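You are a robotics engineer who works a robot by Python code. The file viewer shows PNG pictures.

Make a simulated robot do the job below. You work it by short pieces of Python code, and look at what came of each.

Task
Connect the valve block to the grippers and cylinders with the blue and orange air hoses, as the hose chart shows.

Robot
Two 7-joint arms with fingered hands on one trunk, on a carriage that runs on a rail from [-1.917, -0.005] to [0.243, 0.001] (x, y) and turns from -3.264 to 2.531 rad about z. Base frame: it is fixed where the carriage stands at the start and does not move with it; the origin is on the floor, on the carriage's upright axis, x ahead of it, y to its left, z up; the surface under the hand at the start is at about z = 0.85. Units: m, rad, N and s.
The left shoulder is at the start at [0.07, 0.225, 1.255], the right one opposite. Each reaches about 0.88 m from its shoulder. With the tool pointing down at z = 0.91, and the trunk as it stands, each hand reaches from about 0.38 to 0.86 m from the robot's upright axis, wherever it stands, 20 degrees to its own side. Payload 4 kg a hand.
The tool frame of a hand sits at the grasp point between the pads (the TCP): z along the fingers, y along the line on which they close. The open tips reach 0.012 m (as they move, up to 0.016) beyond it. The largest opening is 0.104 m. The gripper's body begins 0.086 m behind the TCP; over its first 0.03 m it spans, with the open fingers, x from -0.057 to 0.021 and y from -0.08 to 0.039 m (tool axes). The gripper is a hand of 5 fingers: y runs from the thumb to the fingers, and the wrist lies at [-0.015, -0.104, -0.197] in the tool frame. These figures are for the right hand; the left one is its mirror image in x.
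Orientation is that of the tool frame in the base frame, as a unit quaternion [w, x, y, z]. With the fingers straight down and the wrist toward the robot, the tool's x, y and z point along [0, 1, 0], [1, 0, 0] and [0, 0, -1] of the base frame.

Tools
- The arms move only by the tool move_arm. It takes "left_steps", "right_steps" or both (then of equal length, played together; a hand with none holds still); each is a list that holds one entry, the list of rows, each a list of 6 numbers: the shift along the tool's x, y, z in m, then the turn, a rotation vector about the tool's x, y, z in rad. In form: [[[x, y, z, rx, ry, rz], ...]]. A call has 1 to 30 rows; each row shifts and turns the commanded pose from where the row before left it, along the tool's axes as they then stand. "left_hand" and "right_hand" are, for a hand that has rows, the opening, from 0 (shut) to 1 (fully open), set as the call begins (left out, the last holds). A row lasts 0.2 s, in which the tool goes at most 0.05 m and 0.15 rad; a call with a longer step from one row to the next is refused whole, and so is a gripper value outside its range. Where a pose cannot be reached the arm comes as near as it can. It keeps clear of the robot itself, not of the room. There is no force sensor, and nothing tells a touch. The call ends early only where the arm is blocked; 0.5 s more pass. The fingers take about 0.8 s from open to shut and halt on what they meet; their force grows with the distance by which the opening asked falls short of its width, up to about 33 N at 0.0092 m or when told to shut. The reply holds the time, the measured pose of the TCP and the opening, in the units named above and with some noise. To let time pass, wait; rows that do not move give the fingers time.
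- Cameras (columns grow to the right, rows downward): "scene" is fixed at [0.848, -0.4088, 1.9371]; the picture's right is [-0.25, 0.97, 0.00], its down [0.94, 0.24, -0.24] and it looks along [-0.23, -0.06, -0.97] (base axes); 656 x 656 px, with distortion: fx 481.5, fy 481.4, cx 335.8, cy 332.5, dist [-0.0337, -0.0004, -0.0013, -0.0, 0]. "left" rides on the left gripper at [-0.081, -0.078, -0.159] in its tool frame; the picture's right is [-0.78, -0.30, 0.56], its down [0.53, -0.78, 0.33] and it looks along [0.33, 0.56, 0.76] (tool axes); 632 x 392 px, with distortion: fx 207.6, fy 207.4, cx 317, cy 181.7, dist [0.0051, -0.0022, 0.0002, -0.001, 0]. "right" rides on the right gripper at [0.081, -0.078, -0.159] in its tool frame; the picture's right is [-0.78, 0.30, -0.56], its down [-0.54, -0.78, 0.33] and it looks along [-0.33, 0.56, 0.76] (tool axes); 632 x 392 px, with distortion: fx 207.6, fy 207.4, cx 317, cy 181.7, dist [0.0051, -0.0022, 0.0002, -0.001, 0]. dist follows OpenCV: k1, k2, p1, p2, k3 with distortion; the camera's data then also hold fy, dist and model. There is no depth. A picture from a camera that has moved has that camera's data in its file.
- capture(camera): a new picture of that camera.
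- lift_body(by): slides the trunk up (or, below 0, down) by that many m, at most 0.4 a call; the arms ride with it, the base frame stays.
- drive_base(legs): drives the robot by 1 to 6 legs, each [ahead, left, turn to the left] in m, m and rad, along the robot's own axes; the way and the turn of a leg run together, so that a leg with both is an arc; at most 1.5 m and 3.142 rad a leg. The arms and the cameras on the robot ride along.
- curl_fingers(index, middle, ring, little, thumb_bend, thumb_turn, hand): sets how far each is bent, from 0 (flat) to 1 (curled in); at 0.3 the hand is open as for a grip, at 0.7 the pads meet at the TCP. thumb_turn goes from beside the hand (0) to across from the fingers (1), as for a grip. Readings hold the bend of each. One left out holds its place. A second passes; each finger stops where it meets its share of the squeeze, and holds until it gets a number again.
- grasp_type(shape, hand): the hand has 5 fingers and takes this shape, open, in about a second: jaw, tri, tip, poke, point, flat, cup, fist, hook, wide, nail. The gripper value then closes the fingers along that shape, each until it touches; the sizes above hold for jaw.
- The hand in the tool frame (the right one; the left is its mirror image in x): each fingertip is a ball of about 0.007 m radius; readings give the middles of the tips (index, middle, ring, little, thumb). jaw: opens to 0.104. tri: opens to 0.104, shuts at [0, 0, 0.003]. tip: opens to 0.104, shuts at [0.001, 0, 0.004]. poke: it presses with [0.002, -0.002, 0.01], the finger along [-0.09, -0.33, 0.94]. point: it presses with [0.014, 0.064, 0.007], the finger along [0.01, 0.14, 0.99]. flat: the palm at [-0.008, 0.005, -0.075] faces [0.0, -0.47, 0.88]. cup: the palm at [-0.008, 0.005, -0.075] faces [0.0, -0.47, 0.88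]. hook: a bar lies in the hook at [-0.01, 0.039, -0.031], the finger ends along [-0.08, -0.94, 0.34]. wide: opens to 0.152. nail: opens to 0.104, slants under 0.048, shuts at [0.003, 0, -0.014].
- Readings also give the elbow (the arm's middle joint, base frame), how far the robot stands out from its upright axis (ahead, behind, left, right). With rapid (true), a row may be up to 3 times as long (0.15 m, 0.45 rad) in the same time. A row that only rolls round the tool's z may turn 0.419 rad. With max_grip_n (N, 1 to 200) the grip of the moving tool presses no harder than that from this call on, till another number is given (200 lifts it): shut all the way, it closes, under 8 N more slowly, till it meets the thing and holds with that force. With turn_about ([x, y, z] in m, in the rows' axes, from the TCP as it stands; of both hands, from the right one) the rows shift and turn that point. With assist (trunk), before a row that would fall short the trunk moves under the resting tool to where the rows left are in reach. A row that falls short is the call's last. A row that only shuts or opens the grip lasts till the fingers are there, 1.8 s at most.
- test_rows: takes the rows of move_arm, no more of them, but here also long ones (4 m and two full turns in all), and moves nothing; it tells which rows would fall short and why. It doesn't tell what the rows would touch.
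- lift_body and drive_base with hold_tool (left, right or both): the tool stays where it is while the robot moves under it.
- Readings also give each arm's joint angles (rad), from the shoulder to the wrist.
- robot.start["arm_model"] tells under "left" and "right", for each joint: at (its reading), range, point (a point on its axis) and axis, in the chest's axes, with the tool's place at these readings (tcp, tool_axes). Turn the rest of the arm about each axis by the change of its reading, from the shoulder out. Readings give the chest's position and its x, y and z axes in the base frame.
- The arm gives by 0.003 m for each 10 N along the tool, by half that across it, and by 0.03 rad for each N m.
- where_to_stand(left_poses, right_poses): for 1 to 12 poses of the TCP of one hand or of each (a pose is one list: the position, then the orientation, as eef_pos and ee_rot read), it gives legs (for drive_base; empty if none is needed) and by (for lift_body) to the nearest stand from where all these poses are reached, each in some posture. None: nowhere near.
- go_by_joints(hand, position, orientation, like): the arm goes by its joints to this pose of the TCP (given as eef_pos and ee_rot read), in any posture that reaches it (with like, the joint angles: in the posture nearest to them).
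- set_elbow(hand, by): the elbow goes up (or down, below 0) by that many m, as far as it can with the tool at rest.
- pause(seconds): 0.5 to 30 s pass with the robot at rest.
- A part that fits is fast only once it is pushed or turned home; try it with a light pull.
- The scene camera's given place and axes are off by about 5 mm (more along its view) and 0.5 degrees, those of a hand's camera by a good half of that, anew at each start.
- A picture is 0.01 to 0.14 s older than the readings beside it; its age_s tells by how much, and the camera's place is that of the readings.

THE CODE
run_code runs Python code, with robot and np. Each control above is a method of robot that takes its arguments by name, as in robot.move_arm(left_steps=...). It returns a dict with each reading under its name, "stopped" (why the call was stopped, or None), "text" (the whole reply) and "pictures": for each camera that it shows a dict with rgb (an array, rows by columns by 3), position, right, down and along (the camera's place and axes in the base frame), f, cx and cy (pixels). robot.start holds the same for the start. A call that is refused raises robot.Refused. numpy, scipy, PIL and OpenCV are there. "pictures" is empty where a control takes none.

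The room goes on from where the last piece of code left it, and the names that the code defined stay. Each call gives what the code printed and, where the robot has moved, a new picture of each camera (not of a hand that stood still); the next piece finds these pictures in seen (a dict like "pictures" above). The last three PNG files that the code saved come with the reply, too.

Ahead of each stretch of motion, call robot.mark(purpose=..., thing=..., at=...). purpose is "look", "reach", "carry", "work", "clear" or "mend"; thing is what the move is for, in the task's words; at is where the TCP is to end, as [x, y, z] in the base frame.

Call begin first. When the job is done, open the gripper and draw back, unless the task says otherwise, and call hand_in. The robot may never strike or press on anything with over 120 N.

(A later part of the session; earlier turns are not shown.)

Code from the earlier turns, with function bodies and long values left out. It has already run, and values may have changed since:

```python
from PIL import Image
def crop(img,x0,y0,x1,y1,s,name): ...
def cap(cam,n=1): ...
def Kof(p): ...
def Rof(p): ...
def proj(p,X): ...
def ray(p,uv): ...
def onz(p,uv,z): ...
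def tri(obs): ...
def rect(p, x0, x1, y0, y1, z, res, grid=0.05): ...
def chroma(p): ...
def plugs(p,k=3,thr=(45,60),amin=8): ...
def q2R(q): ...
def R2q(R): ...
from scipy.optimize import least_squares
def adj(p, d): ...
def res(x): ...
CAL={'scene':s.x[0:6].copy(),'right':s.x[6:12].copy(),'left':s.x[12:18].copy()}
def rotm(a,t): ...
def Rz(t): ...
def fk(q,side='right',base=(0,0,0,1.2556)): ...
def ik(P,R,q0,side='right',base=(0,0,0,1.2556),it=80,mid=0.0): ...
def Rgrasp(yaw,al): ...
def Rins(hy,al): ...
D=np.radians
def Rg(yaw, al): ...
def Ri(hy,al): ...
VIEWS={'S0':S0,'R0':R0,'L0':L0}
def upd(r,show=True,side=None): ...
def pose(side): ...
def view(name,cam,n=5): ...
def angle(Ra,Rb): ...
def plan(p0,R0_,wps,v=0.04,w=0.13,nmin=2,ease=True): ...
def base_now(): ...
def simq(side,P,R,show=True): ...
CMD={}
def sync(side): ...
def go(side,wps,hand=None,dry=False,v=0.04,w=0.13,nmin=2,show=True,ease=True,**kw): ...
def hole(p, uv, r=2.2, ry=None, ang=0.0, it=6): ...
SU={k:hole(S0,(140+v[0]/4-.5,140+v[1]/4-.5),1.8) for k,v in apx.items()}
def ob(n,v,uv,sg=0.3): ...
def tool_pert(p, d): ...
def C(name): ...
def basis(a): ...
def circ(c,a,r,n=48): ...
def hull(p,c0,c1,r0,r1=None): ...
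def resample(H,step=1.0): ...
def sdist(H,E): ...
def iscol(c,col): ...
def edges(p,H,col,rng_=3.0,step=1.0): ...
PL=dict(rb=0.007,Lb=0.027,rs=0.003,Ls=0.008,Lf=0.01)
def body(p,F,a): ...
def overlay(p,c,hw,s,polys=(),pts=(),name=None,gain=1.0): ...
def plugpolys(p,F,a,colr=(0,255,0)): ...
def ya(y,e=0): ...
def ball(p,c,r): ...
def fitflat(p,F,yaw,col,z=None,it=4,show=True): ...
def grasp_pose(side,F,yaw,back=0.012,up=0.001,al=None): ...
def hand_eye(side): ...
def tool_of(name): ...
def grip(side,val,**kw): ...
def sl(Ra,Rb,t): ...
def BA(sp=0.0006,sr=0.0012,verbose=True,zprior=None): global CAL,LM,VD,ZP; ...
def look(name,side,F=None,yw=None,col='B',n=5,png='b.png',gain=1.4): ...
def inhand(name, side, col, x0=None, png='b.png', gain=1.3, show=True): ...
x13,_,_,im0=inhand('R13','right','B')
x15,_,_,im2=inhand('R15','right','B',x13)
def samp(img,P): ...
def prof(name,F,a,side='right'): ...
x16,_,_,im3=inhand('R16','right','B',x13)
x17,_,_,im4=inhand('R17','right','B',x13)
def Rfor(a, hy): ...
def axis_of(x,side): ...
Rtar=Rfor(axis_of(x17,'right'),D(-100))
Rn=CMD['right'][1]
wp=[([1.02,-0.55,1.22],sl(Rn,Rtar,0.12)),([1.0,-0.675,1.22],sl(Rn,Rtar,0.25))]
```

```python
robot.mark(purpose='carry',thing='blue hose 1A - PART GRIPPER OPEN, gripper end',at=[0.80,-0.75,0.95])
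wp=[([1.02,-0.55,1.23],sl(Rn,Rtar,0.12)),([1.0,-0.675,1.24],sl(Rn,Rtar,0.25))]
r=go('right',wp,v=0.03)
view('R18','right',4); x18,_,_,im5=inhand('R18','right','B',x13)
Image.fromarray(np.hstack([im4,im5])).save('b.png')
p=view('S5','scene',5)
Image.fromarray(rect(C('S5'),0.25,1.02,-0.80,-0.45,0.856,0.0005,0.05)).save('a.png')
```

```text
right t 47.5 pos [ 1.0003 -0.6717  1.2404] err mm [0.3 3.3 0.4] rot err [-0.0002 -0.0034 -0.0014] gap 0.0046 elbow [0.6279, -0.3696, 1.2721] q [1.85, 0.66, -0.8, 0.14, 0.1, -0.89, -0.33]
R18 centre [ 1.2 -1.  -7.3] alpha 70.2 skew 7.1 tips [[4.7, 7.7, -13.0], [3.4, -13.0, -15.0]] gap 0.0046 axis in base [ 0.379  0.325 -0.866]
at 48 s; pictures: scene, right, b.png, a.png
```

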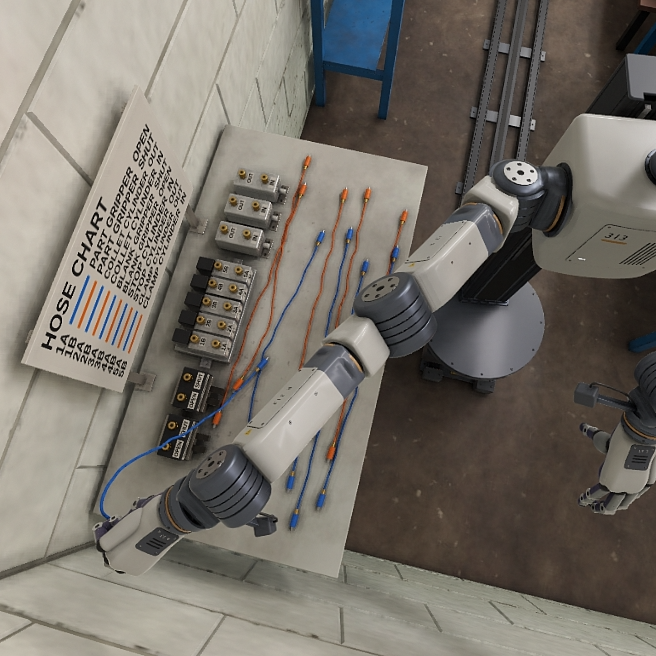

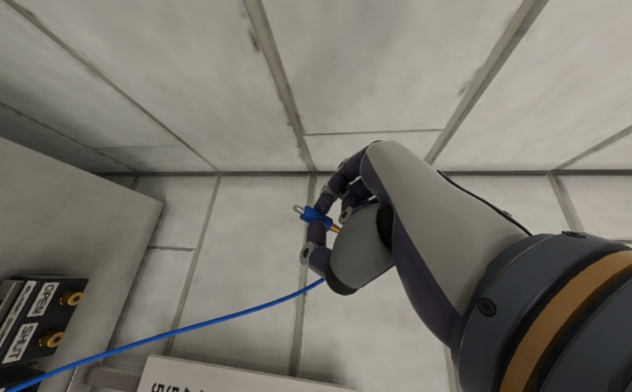

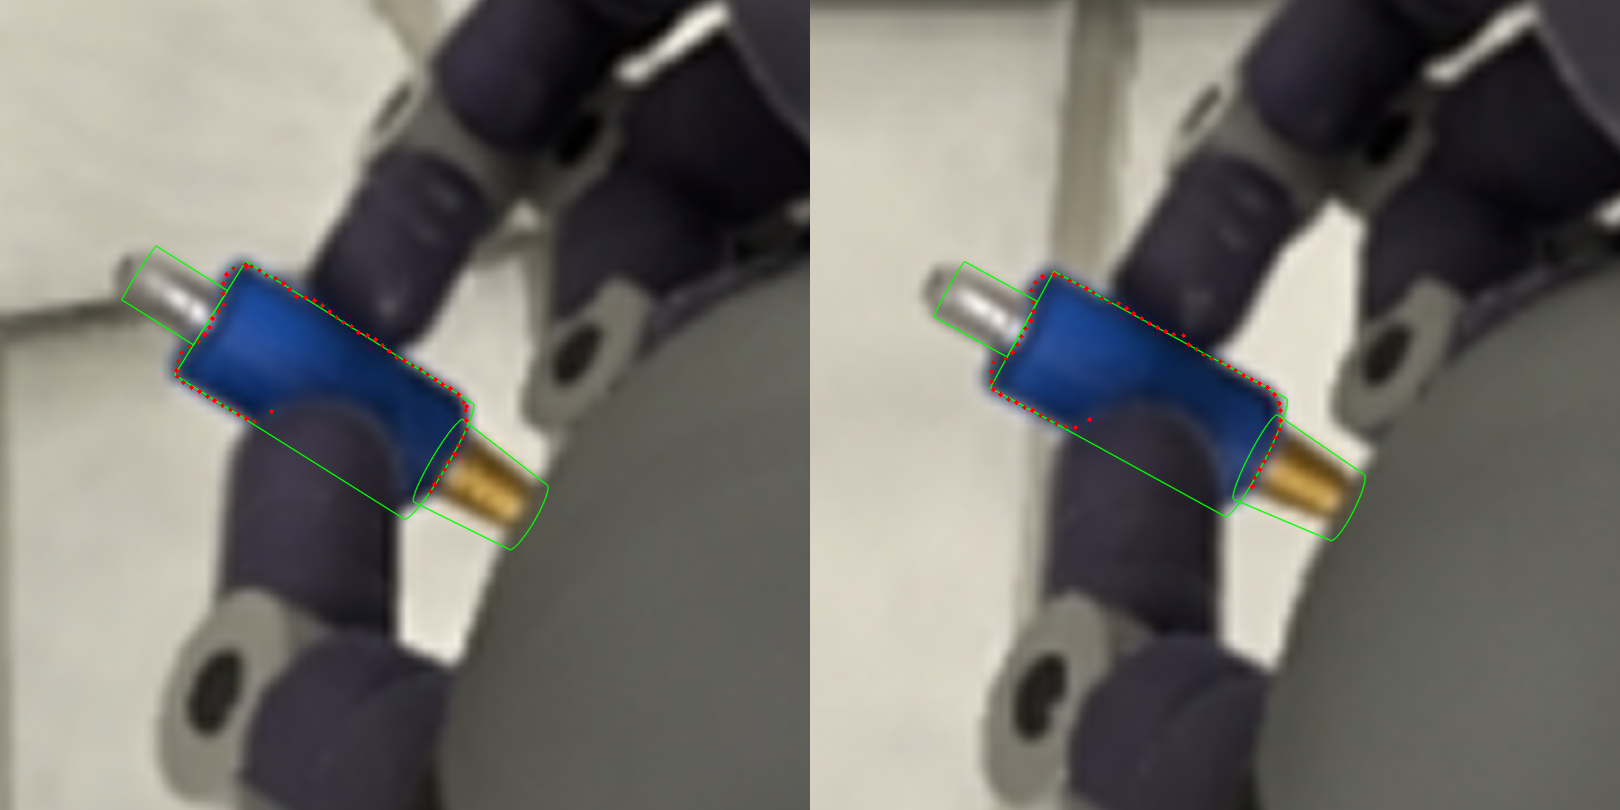

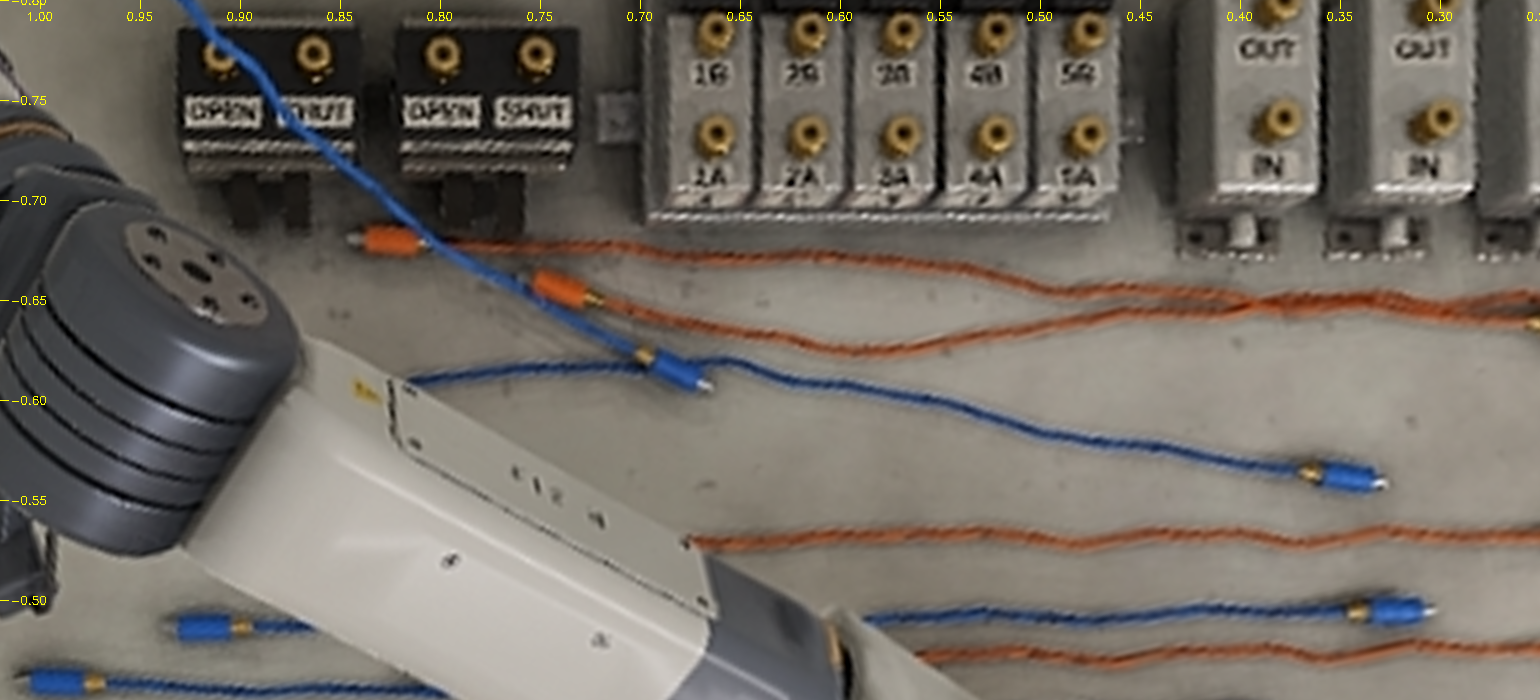

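```python
PL.update(Ls=0.0095,rs=0.0028)
a_t=axis_of(x18,'right'); c_t=np.array([0.0035,-0.0025,-0.0135]); tip_t=c_t+a_t*(PL['Lb']/2+PL['Ls'])
Rtar=Rfor(a_t,D(-100)); Rn=CMD['right'][1]
Pt=LM['PO']+[0,0,0.02]-Rtar@tip_t; print(Pt)
wp=[([0.90,-0.725,1.07],sl(Rn,Rtar,0.6)),(Pt,Rtar)]
go('right',wp,dry=True)
r=go('right',wp,v=0.03,w=0.1)
view('R19','right',8); x19,_,_,im6=inhand('R19','right','B',np.r_[c_t,x18[3:]])
Image.fromarray(np.hstack([im5,im6])).save('b.png')
p=view('S6','scene',8)
crop(p['rgb'],140,300,320,480,6,'a.png')
crop(VIEWS['R19']['rgb'],200,100,400,392,4,'c.png')
```

```text
[ 0.80155357 -0.76614193  0.95888947]
11 rows
sim q [ 0.61  1.47 -0.9   1.3   0.21 -0.95  0.25] margin 0.40 err 0.0000 min elbow z 1.128
every row is in reach
right fingertips at the last pose, as now bent (base frame): [[0.812, -0.753, 0.959], [0.811, -0.713, 0.987], [0.811, -0.712, 1.005], [0.812, -0.712, 1.018], [0.792, -0.748, 0.963]]
right t 50.8 pos [ 0.8013 -0.7643  0.9602] err mm [-0.3  1.8  1.3] rot err [-0.0031  0.0021 -0.0044] gap 0.0046 elbow [0.428, -0.5363, 1.1443] q [0.56, 1.45, -0.83, 1.31, 0.2, -0.96, 0.22]
R19 centre [ 1.6 -0.4 -5.3] alpha 69.8 skew 5.4 tips [[5.3, 7.5, -12.8], [3.4, -13.0, -15.0]] gap 0.0046 axis in base [-0.032 -0.004 -0.999]
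at 51 s; pictures: scene, right, b.png, a.png, c.png
```

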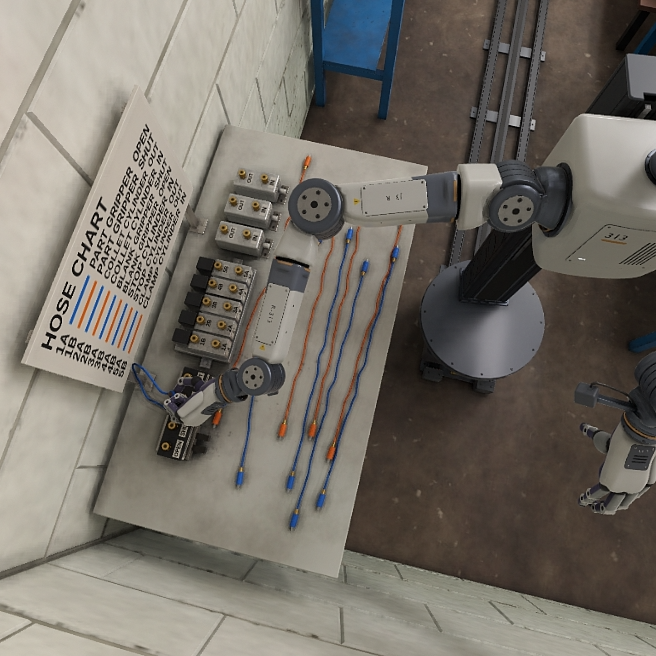

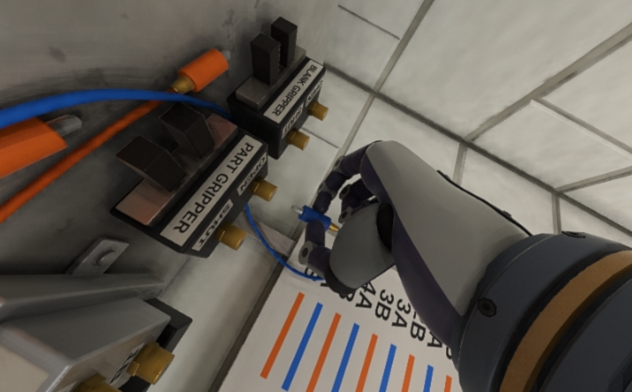

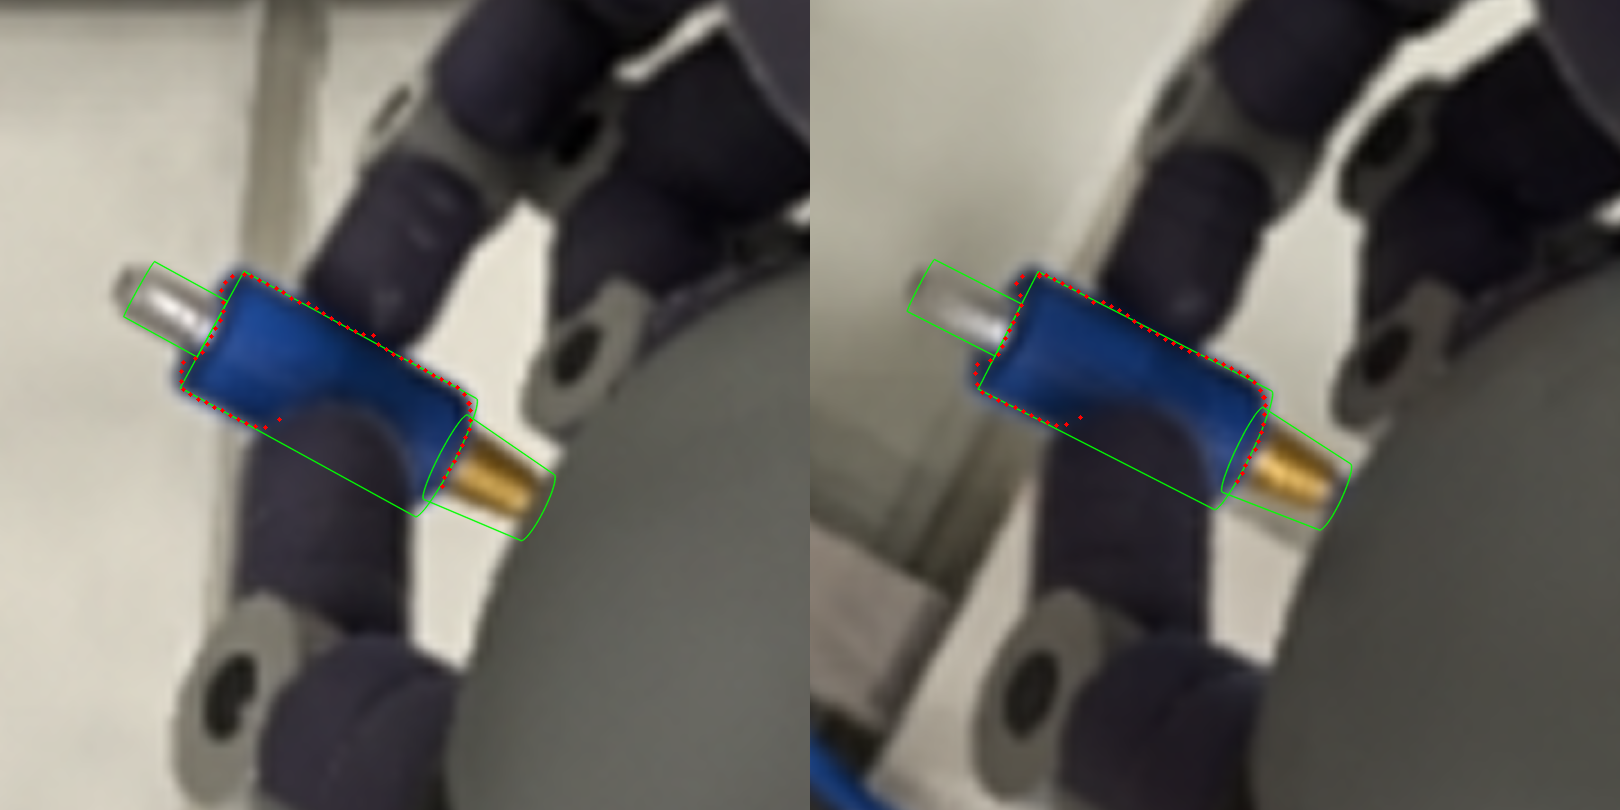

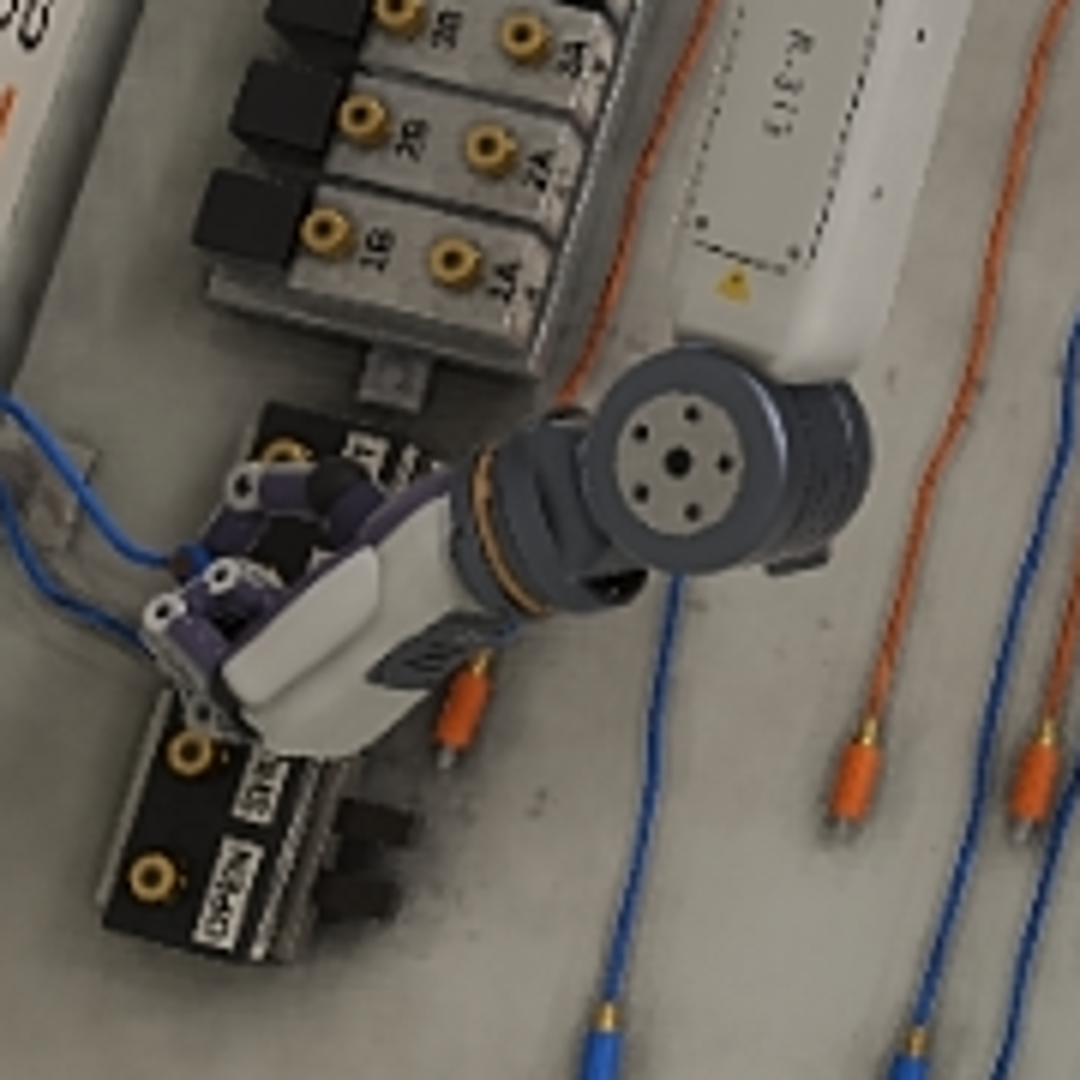

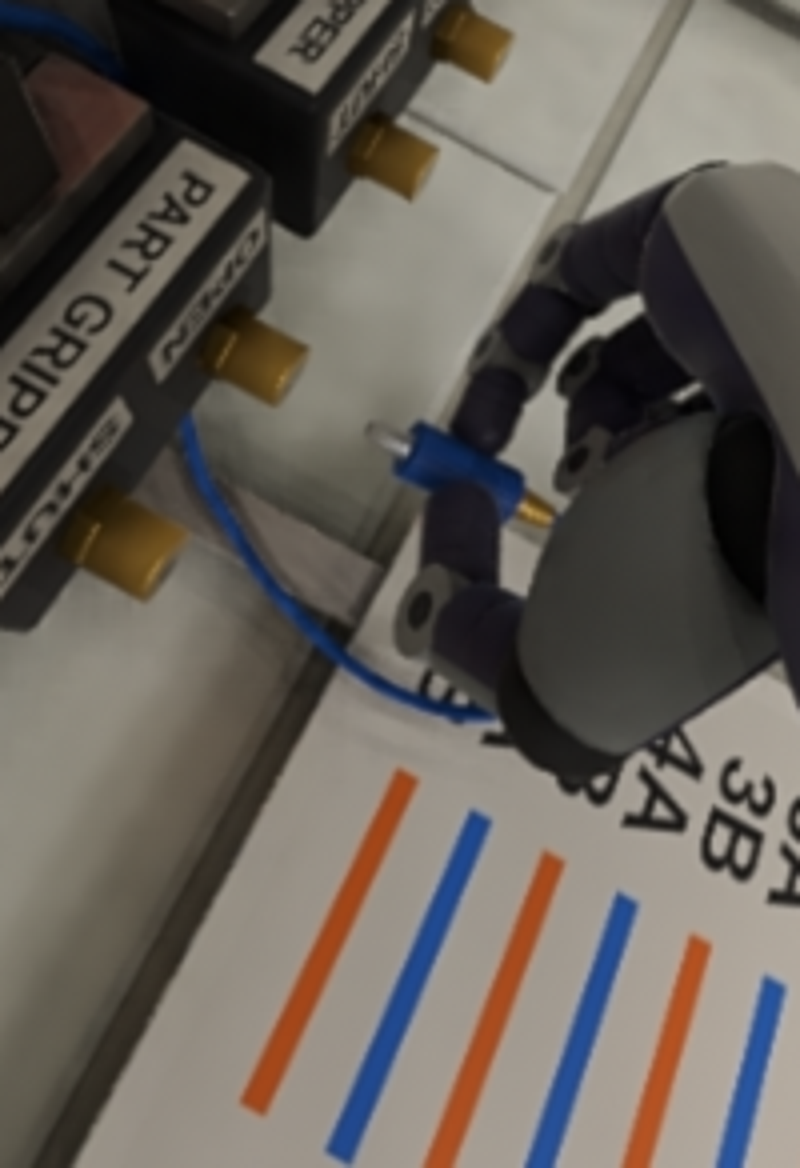

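```python
PORT=dict(r=0.007,h=0.0125)
DN=np.array([0,0,-1.])
def porthull(p,X): return hull(p,X,X+DN*PORT['h'],PORT['r'])
def port_edges(p,X):
    H=porthull(p,X); E,O=edges(p,H,'Y',rng_=3.5)
    if len(E)==0: return E
    u0=proj(p,X); u1=proj(p,X+DN*PORT['h']); d=u1-u0; s=(E-u0)@d/(d@d)
    return E[s<0.8]
def fit_cam(name,ports,fit_r=False,sp=0.0007,sr=0.0015,show=True):
    p0=adj(VIEWS[name],CAL[VIEWS[name]['cam']]); d=VD.get(name,np.zeros(6)).copy(); r0=PORT['r']
    for it in range(3):
        p=tool_pert(p0,d); Es={k:port_edges(p,LM[k]) for k in ports}; Es={k:E for k,E in Es.items() if len(E)>8}
        def res(x):
            p=tool_pert(p0,x[:6]); PORT['r']=x[6]
            return np.concatenate([sdist(porthull(p,LM[k]),E)/0.3/np.sqrt(len(E)/10) for k,E in Es.items()]+[x[:3]/sr,x[3:6]/sp,[(x[6]-r0)/(0.001 if fit_r else 0.0001)]])
        x=least_squares(res,np.r_[d,r0],x_scale=1e-3,loss='soft_l1',f_scale=1).x; d=x[:6]
    PORT['r']=x[6] if fit_r else r0; VD[name]=d; p=C(name)
    if show: print(name,'cam fix',(d*1e3).round(2),'r',x[6].round(5),{k:(len(E),float(np.sqrt(np.mean(sdist(porthull(p,LM[k]),E)**2)).round(2))) for k,E in Es.items()})
    return Es
Es=fit_cam('R19',['BO','BS','PO','PS','1B'],fit_r=True,sp=0.001,sr=0.002)
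p=C('R19')
overlay(p,(280,175),(70,85),7,[(porthull(p,LM[k]),(0,255,0)) for k in Es],[(E,(255,0,0)) for E in Es.values()],name='a.png',gain=1.3)
t_,R_=tool_of('R19'); S=C('S6')
c=np.array([0.0051,-0.0039,-0.0121]); a=axis_of(x19,'right'); F=c+a*PL['Lb']/2
print('tip - port',((R_@(F+a*PL['Ls'])+t_-LM['PO'])*1e3).round(1))
overlay(S,proj(S,R_@c+t_),16,28,plugpolys(S,R_@F+t_,R_@a)+[(porthull(S,LM['PS']),(255,255,0))],name='b.png',gain=1.6);
```

```text
R19 cam fix [-0.14  0.54 -4.24 -1.54  1.43  1.32] r 0.00727 {'BO': (33, 0.33), 'BS': (35, 0.38), 'PO': (42, 0.54), 'PS': (48, 0.48), '1B': (68, 0.74)}
tip - port [-2.3  2.4 20.6]
at 51 s; pictures: a.png, b.png
```

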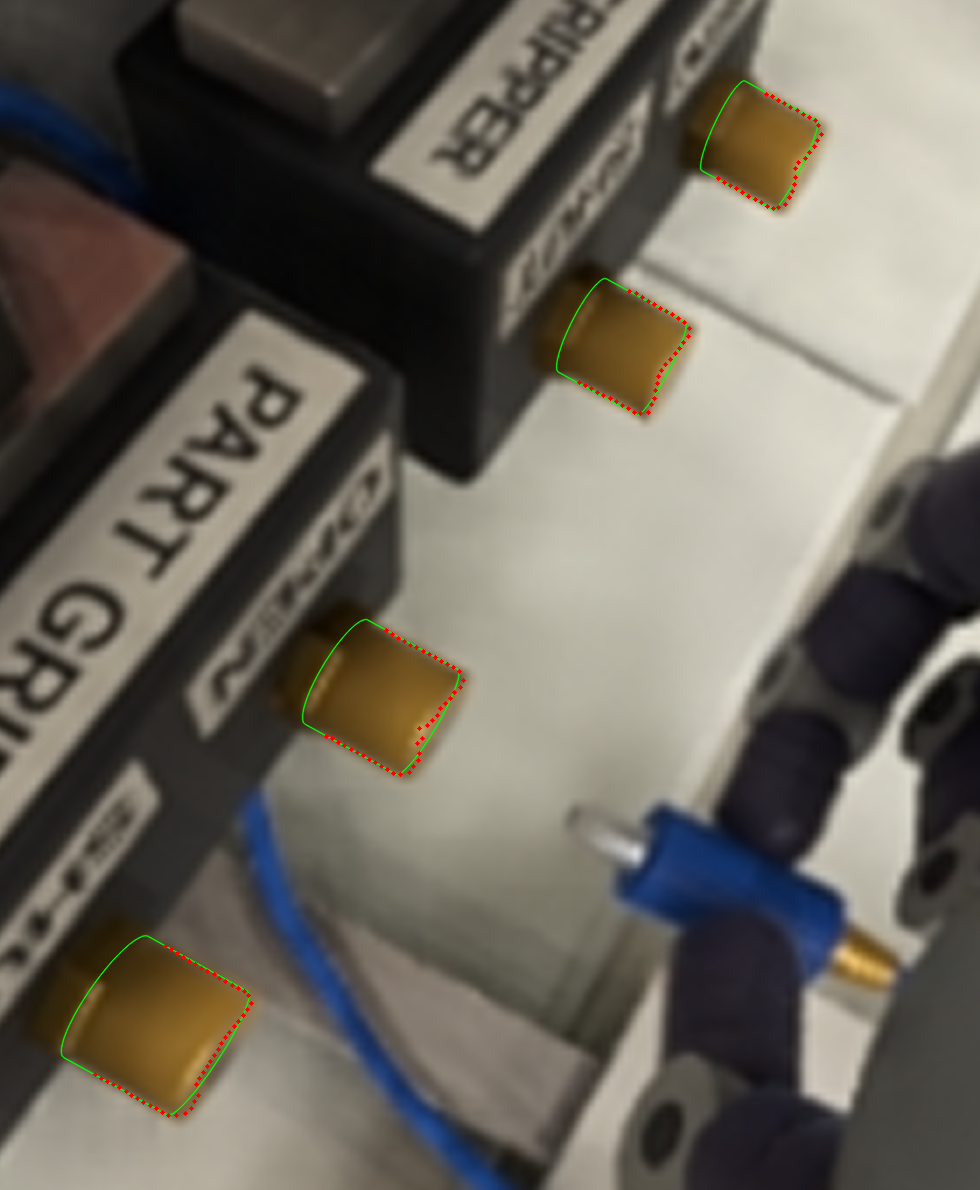

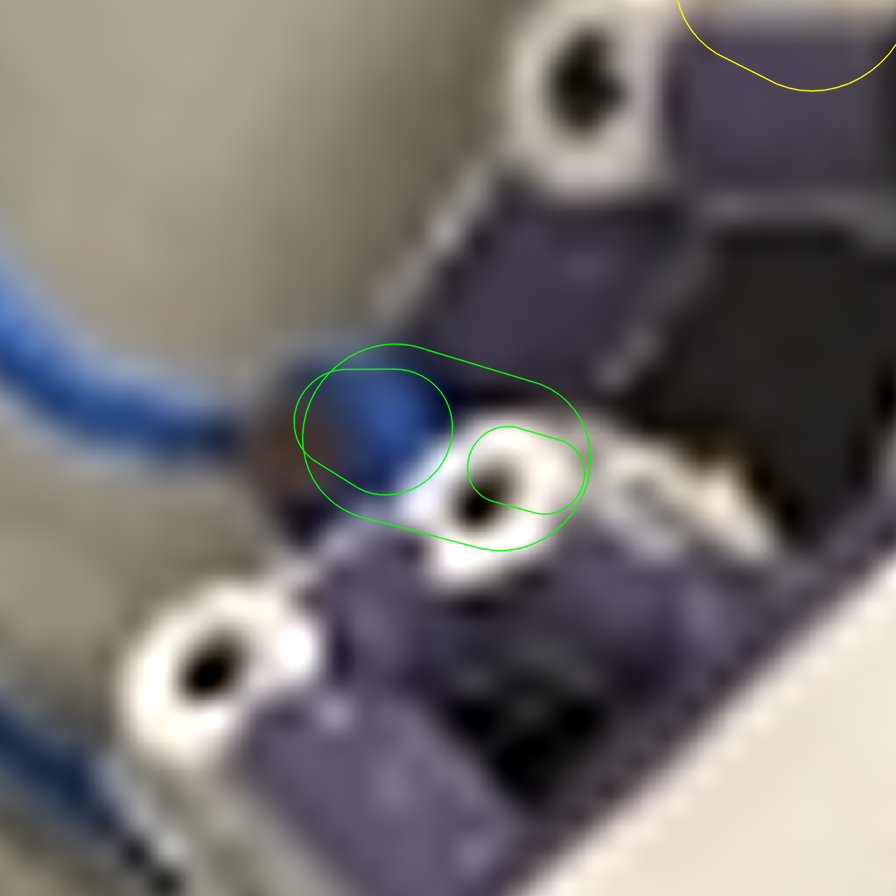

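```python
p=view('S6','scene',25); S=C('S6')
print('tool by camera',tool_of('R19')[0].round(4),'reading',VIEWS['R19']['tcp'])
t_,R_=tool_of('R19'); tips=VIEWS['R19']['tips']@R_.T+t_
tips2=VIEWS['R19']['tips']@VIEWS['R19']['Rt'].T+VIEWS['R19']['tcp']
polys=[(ball(S,t,0.007),(255,255,0)) for t in tips]+[(ball(S,t,0.007),(255,0,255)) for t in tips2]+[(ball(S,LM[k],0.0072),(0,255,255)) for k in ('PS','BS','BO','1B')]
a0=overlay(S,proj(S,R_@c+t_)+[3,5],(26,36),15,name=None,gain=1.7)
a1=overlay(S,proj(S,R_@c+t_)+[3,5],(26,36),15,polys+plugpolys(S,R_@F+t_,R_@a),name=None,gain=1.7)
Image.fromarray(np.hstack([a0,a1])).save('b.png')
for k in ('BS','BO','1B','1A'): print(k,hole(S,SU[k],1.8)-SU[k])
```

```text
tool by camera [ 0.8016 -0.7632  0.9613] reading [ 0.8013 -0.7643  0.9602]
BS [-0.00578905 -0.04136858]
BO [0.02485859 0.00366168]
1B [ 0.0055598  -0.00851131]
1A [ 0.00499088 -0.00968572]
at 51 s; pictures: b.png
```

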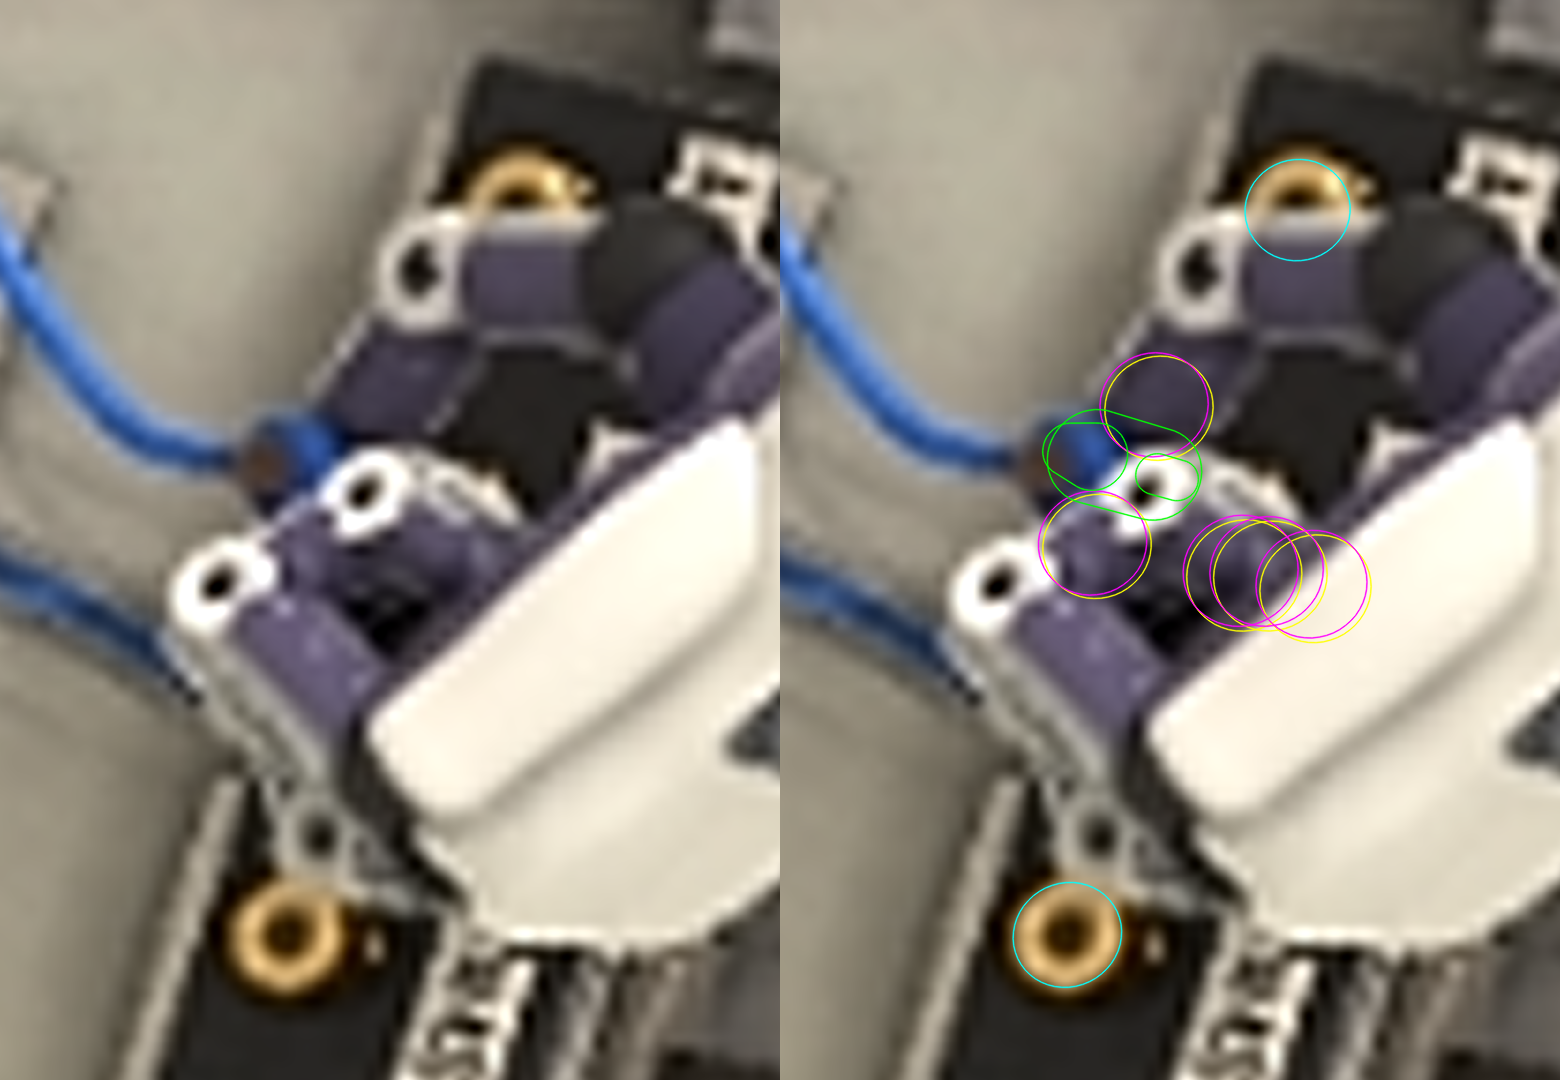

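```python
def inhand(name,side,col,x0=None,png=None,gain=1.3,show=True,sk=0.03,sy=0.0012,sz=0.0015,scene=None):
    p=C(name); t_,R_=tool_of(name); sg=1 if side=='right' else -1; tp=p['tips'][[0,4]]; mid=tp.mean(0)
    pri=np.r_[mid[0],mid[1],mid[2]+0.0007]
    x=np.r_[pri,D(80),0,0] if x0 is None else np.r_[x0[:5],0]
    def Fa(x):
        a=axis_of(x,side); return x[:3]+a*PL['Lb']/2,a
    def f(x):
        F,a=Fa(x); return body(p,R_@F+t_,R_@a)
    for i in range(5):
        E,O=edges(p,f(x),col,rng_=4 if i<2 else 2.5,step=0.7)
        if len(E)<8: print('no plug seen'); break
        F,a=Fa(x); pp=plugpolys(p,R_@F+t_,R_@a)
        keep=(sdist(pp[1][0],E)>1.0)&(sdist(ball(p,R_@tp[1]+t_,0.0075),E)>1.0)
        if a@(R_.T@(p['position']-t_)-F+a*PL['Lb'])<0: keep&=sdist(pp[2][0],E)>0.5
        E=E[keep]
        def res(x):
            r=[(sdist(f(x),E)-x[5])/0.35,(x[:3]-pri)/[0.005,sy,sz],[(x[3]-D(80))/0.3,x[4]/sk,x[5]/0.25]]
            if scene is not None:
                F,a=Fa(x); r.append((proj(scene[0],R_@(F-a*PL['Lb'])+t_)-scene[1])/0.5)
            r[0]=np.sign(r[0])*np.sqrt(2*np.log1p(r[0]**2/2))
            return np.concatenate(r)
        s=least_squares(res,x,x_scale=[1e-3]*3+[.05,.05,.3]); x=s.x
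    F,a=Fa(x); tip=F+a*PL['Ls']
    if show: print(name,'centre',(x[:3]*1e3).round(1),'alpha %.1f skew %.1f bias %.2f'%(*np.degrees(x[3:5]),x[5]),'tip',(tip*1e3).round(1),'tips',(tp*1e3).round(1).tolist(),'axis',(R_@a).round(3),'cost %.0f'%s.cost)
    im=overlay(p,(318 if side=='right' else 316,218),(36,27),11,plugpolys(p,R_@F+t_,R_@a),[(E,(255,0,0))],name=png,gain=gain)
    return x,tip,a,im
ims=[]
for v in ('R13','R14','R17','R19'):
    inhand(v,'right','B',sk=0.2)
    x,tip_t,a_t,im=inhand(v,'right','B'); ims.append(im)
Image.fromarray(np.vstack([np.hstack(ims[:2]),np.hstack(ims[2:])])).save('a.png')
c0=proj(S,R_@c+t_)+[3,5]-np.array([26,36])
x,tip_s,a_s,im=inhand('R19','right','B',scene=(S,c0+np.array([285,460])/15))
for tp_ in (tip_t,tip_s): print('tip - port',((R_@tp_+t_-LM['PO'])*1e3).round(1))
```

```text
R13 centre [  3.2  -1.8 -12.5] alpha 66.0 skew 0.2 bias 0.03 tip [23.5 -1.7 -3.5] tips [[3.1, 10.8, -13.7], [2.9, -15.2, -14.8]] axis [ 0.947  0.313 -0.067] cost 21
R13 centre [  3.3  -1.8 -12.6] alpha 66.9 skew -0.1 bias 0.03 tip [23.7 -1.9 -3.8] tips [[3.1, 10.8, -13.7], [2.9, -15.2, -14.8]] axis [ 0.947  0.318 -0.052] cost 20
R14 centre [  3.   -1.8 -11.7] alpha 87.1 skew -6.7 bias -0.35 tip [ 25.1  -4.4 -10.6] tips [[3.6, 8.4, -14.1], [3.4, -13.3, -16.4]] axis [ 0.72   0.689 -0.081] cost 13
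R14 centre [  3.2  -1.9 -11.9] alpha 75.6 skew -1.3 bias -0.33 tip [24.7 -2.4 -6.4] tips [[3.6, 8.4, -14.1], [3.4, -13.3, -16.4]] axis [ 0.786  0.564 -0.253] cost 14
R17 centre [  4.4  -3.  -11.7] alpha 74.0 skew 8.7 bias -0.19 tip [25.6  0.4 -5.6] tips [[3.6, 8.4, -14.1], [4.0, -12.6, -14.7]] axis [ 0.533  0.459 -0.711] cost 15
R17 centre [  3.8  -2.4 -10.8] alpha 92.9 skew -1.7 bias -0.28 tip [ 26.   -3.1 -11.9] tips [[3.6, 8.4, -14.1], [4.0, -12.6, -14.7]] axis [ 0.366  0.752 -0.548] cost 13
R19 centre [  5.2  -3.3 -11.1] alpha 73.6 skew 3.4 bias -0.37 tip [26.5 -2.  -4.8] tips [[5.3, 7.5, -12.8], [3.4, -13.0, -15.0]] axis [-0.058  0.066 -0.996] cost 25
R19 centre [ 4.4 -2.4 -9.5] alpha 87.3 skew -3.4 bias -0.39 tip [26.5 -3.7 -8.5] tips [[5.3, 7.5, -12.8], [3.4, -13.0, -15.0]] axis [-0.136  0.313 -0.94 ] cost 14
R19 centre [  4.7  -2.8 -10.2] alpha 78.3 skew 0.7 bias -0.41 tip [26.5 -2.5 -5.7] tips [[5.3, 7.5, -12.8], [3.4, -13.0, -15.0]] axis [-0.091  0.154 -0.984] cost 16
tip - port [-3.5  6.6 21.5]
tip - port [-2.8  3.8 20.5]
at 51 s; pictures: a.png
```

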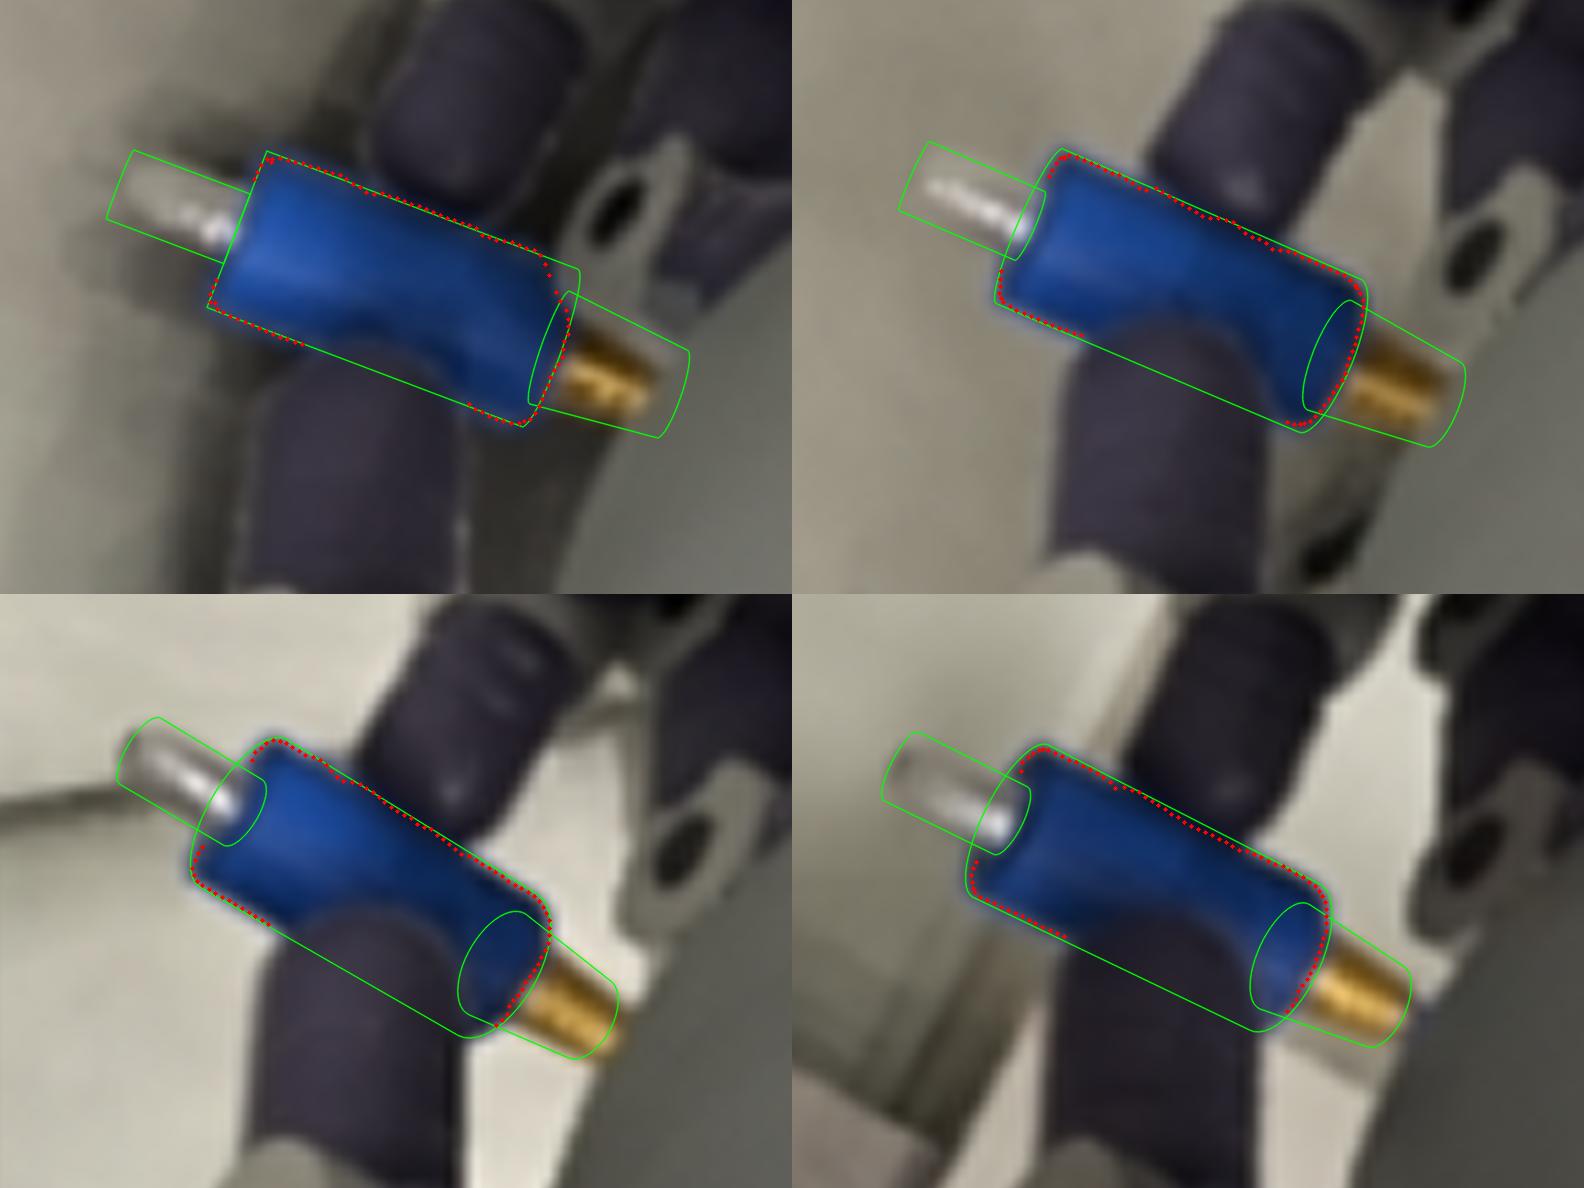

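```python
def ax(al,sk=0,side='right'): return axis_of([0,0,0,D(al),D(sk)],side)
tip_t=np.array([0.0265,-0.0027,-0.0062])
CMD['right']=tool_of('R19')
Rd=Rfor(ax(75,0),D(-100)); Pt=LM['PO']+[0,0,0.003]-Rd@tip_t
robot.mark(purpose='work',thing='plug blue hose 1A into PART GRIPPER OPEN',at=(Pt-[0,0,0.0125]).round(3).tolist())
r=go('right',[(Pt+[0,0,0.006],Rd),(Pt,Rd)],v=0.008)
def check(name,side,col,port,ports,x0=None,n=6,png='a.png',fix=True,hw=(42,32),**kw):
    view(name,side,n)
    if fix: Es=fit_cam(name,ports,sp=0.001,sr=0.002)
    x,tip,a,im=inhand(name,side,col,x0,**kw); p=C(name); t_,R_=tool_of(name)
    print('tool vs cmd',((t_-CMD[side][0])*1e3).round(1),'reading vs cmd',((p['tcp']-CMD[side][0])*1e3).round(1),'tip - port',((R_@tip+t_-LM[port])*1e3).round(1))
    F=tip-a*PL['Ls']; c_=proj(p,R_@F+t_)
    i0=overlay(p,c_,hw,9,gain=1.4); i1=overlay(p,c_,hw,9,plugpolys(p,R_@F+t_,R_@a)+[(porthull(p,LM[port]),(0,255,255)),(proj(p,circ(LM[port],DN,0.003)),(255,0,0))],gain=1.4)
    Image.fromarray(np.hstack([i0,i1])).save(png)
    return x,tip,a
x20,tip20,a20=check('R20','right','B','PO',['BO','BS','PS','1B'],x)
def scene_check(name,hv,tip,a,n=15,png='b.png'):
    view(name,'scene',n); S=C(name); t_,R_=tool_of(hv); F=tip-a*PL['Ls']; top=proj(S,R_@(F-a*PL['Lb'])+t_)
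    i0=overlay(S,top,14,24,gain=1.8); i1=overlay(S,top,14,24,[(proj(S,circ(R_@(F-a*PL['Lb'])+t_,R_@a,PL['rb'])),(0,255,0)),(proj(S,circ(R_@(F-a*(PL['Lb']+PL['Lf']))+t_,R_@a,0.003)),(255,255,0))],gain=1.8)
    Image.fromarray(np.hstack([i0,i1])).save(png); return top
top=scene_check('S7','R20',tip20,a20)
```

```text
right t 52.1 pos [ 0.8023 -0.7665  0.9438] err mm [ 0.8 -1.3 -1.4] rot err [-0.0011  0.0023  0.0123] gap 0.0046 elbow [0.4308, -0.5373, 1.126] q [0.5, 1.41, -0.86, 1.28, -0.03, -1.0, 0.47]
R20 cam fix [-0.27  0.67 -5.14 -0.46  0.59  0.31] r 0.00717 {'BO': (35, 0.2), 'BS': (38, 0.3), 'PS': (49, 0.33), '1B': (39, 1.14)}
R20 centre [  4.8  -3.  -10.5] alpha 75.1 skew 2.4 bias -0.40 tip [26.2 -2.  -4.8] tips [[5.3, 7.8, -13.7], [3.4, -13.0, -15.0]] axis [ 0.038 -0.004 -0.999] cost 29
tool vs cmd [-0.1 -0.1 -1.4] reading vs cmd [ 0.8 -1.3 -1.4] tip - port [ 0.2 -1.6  1.5]
at 52 s; pictures: scene, right, a.png, b.png
```

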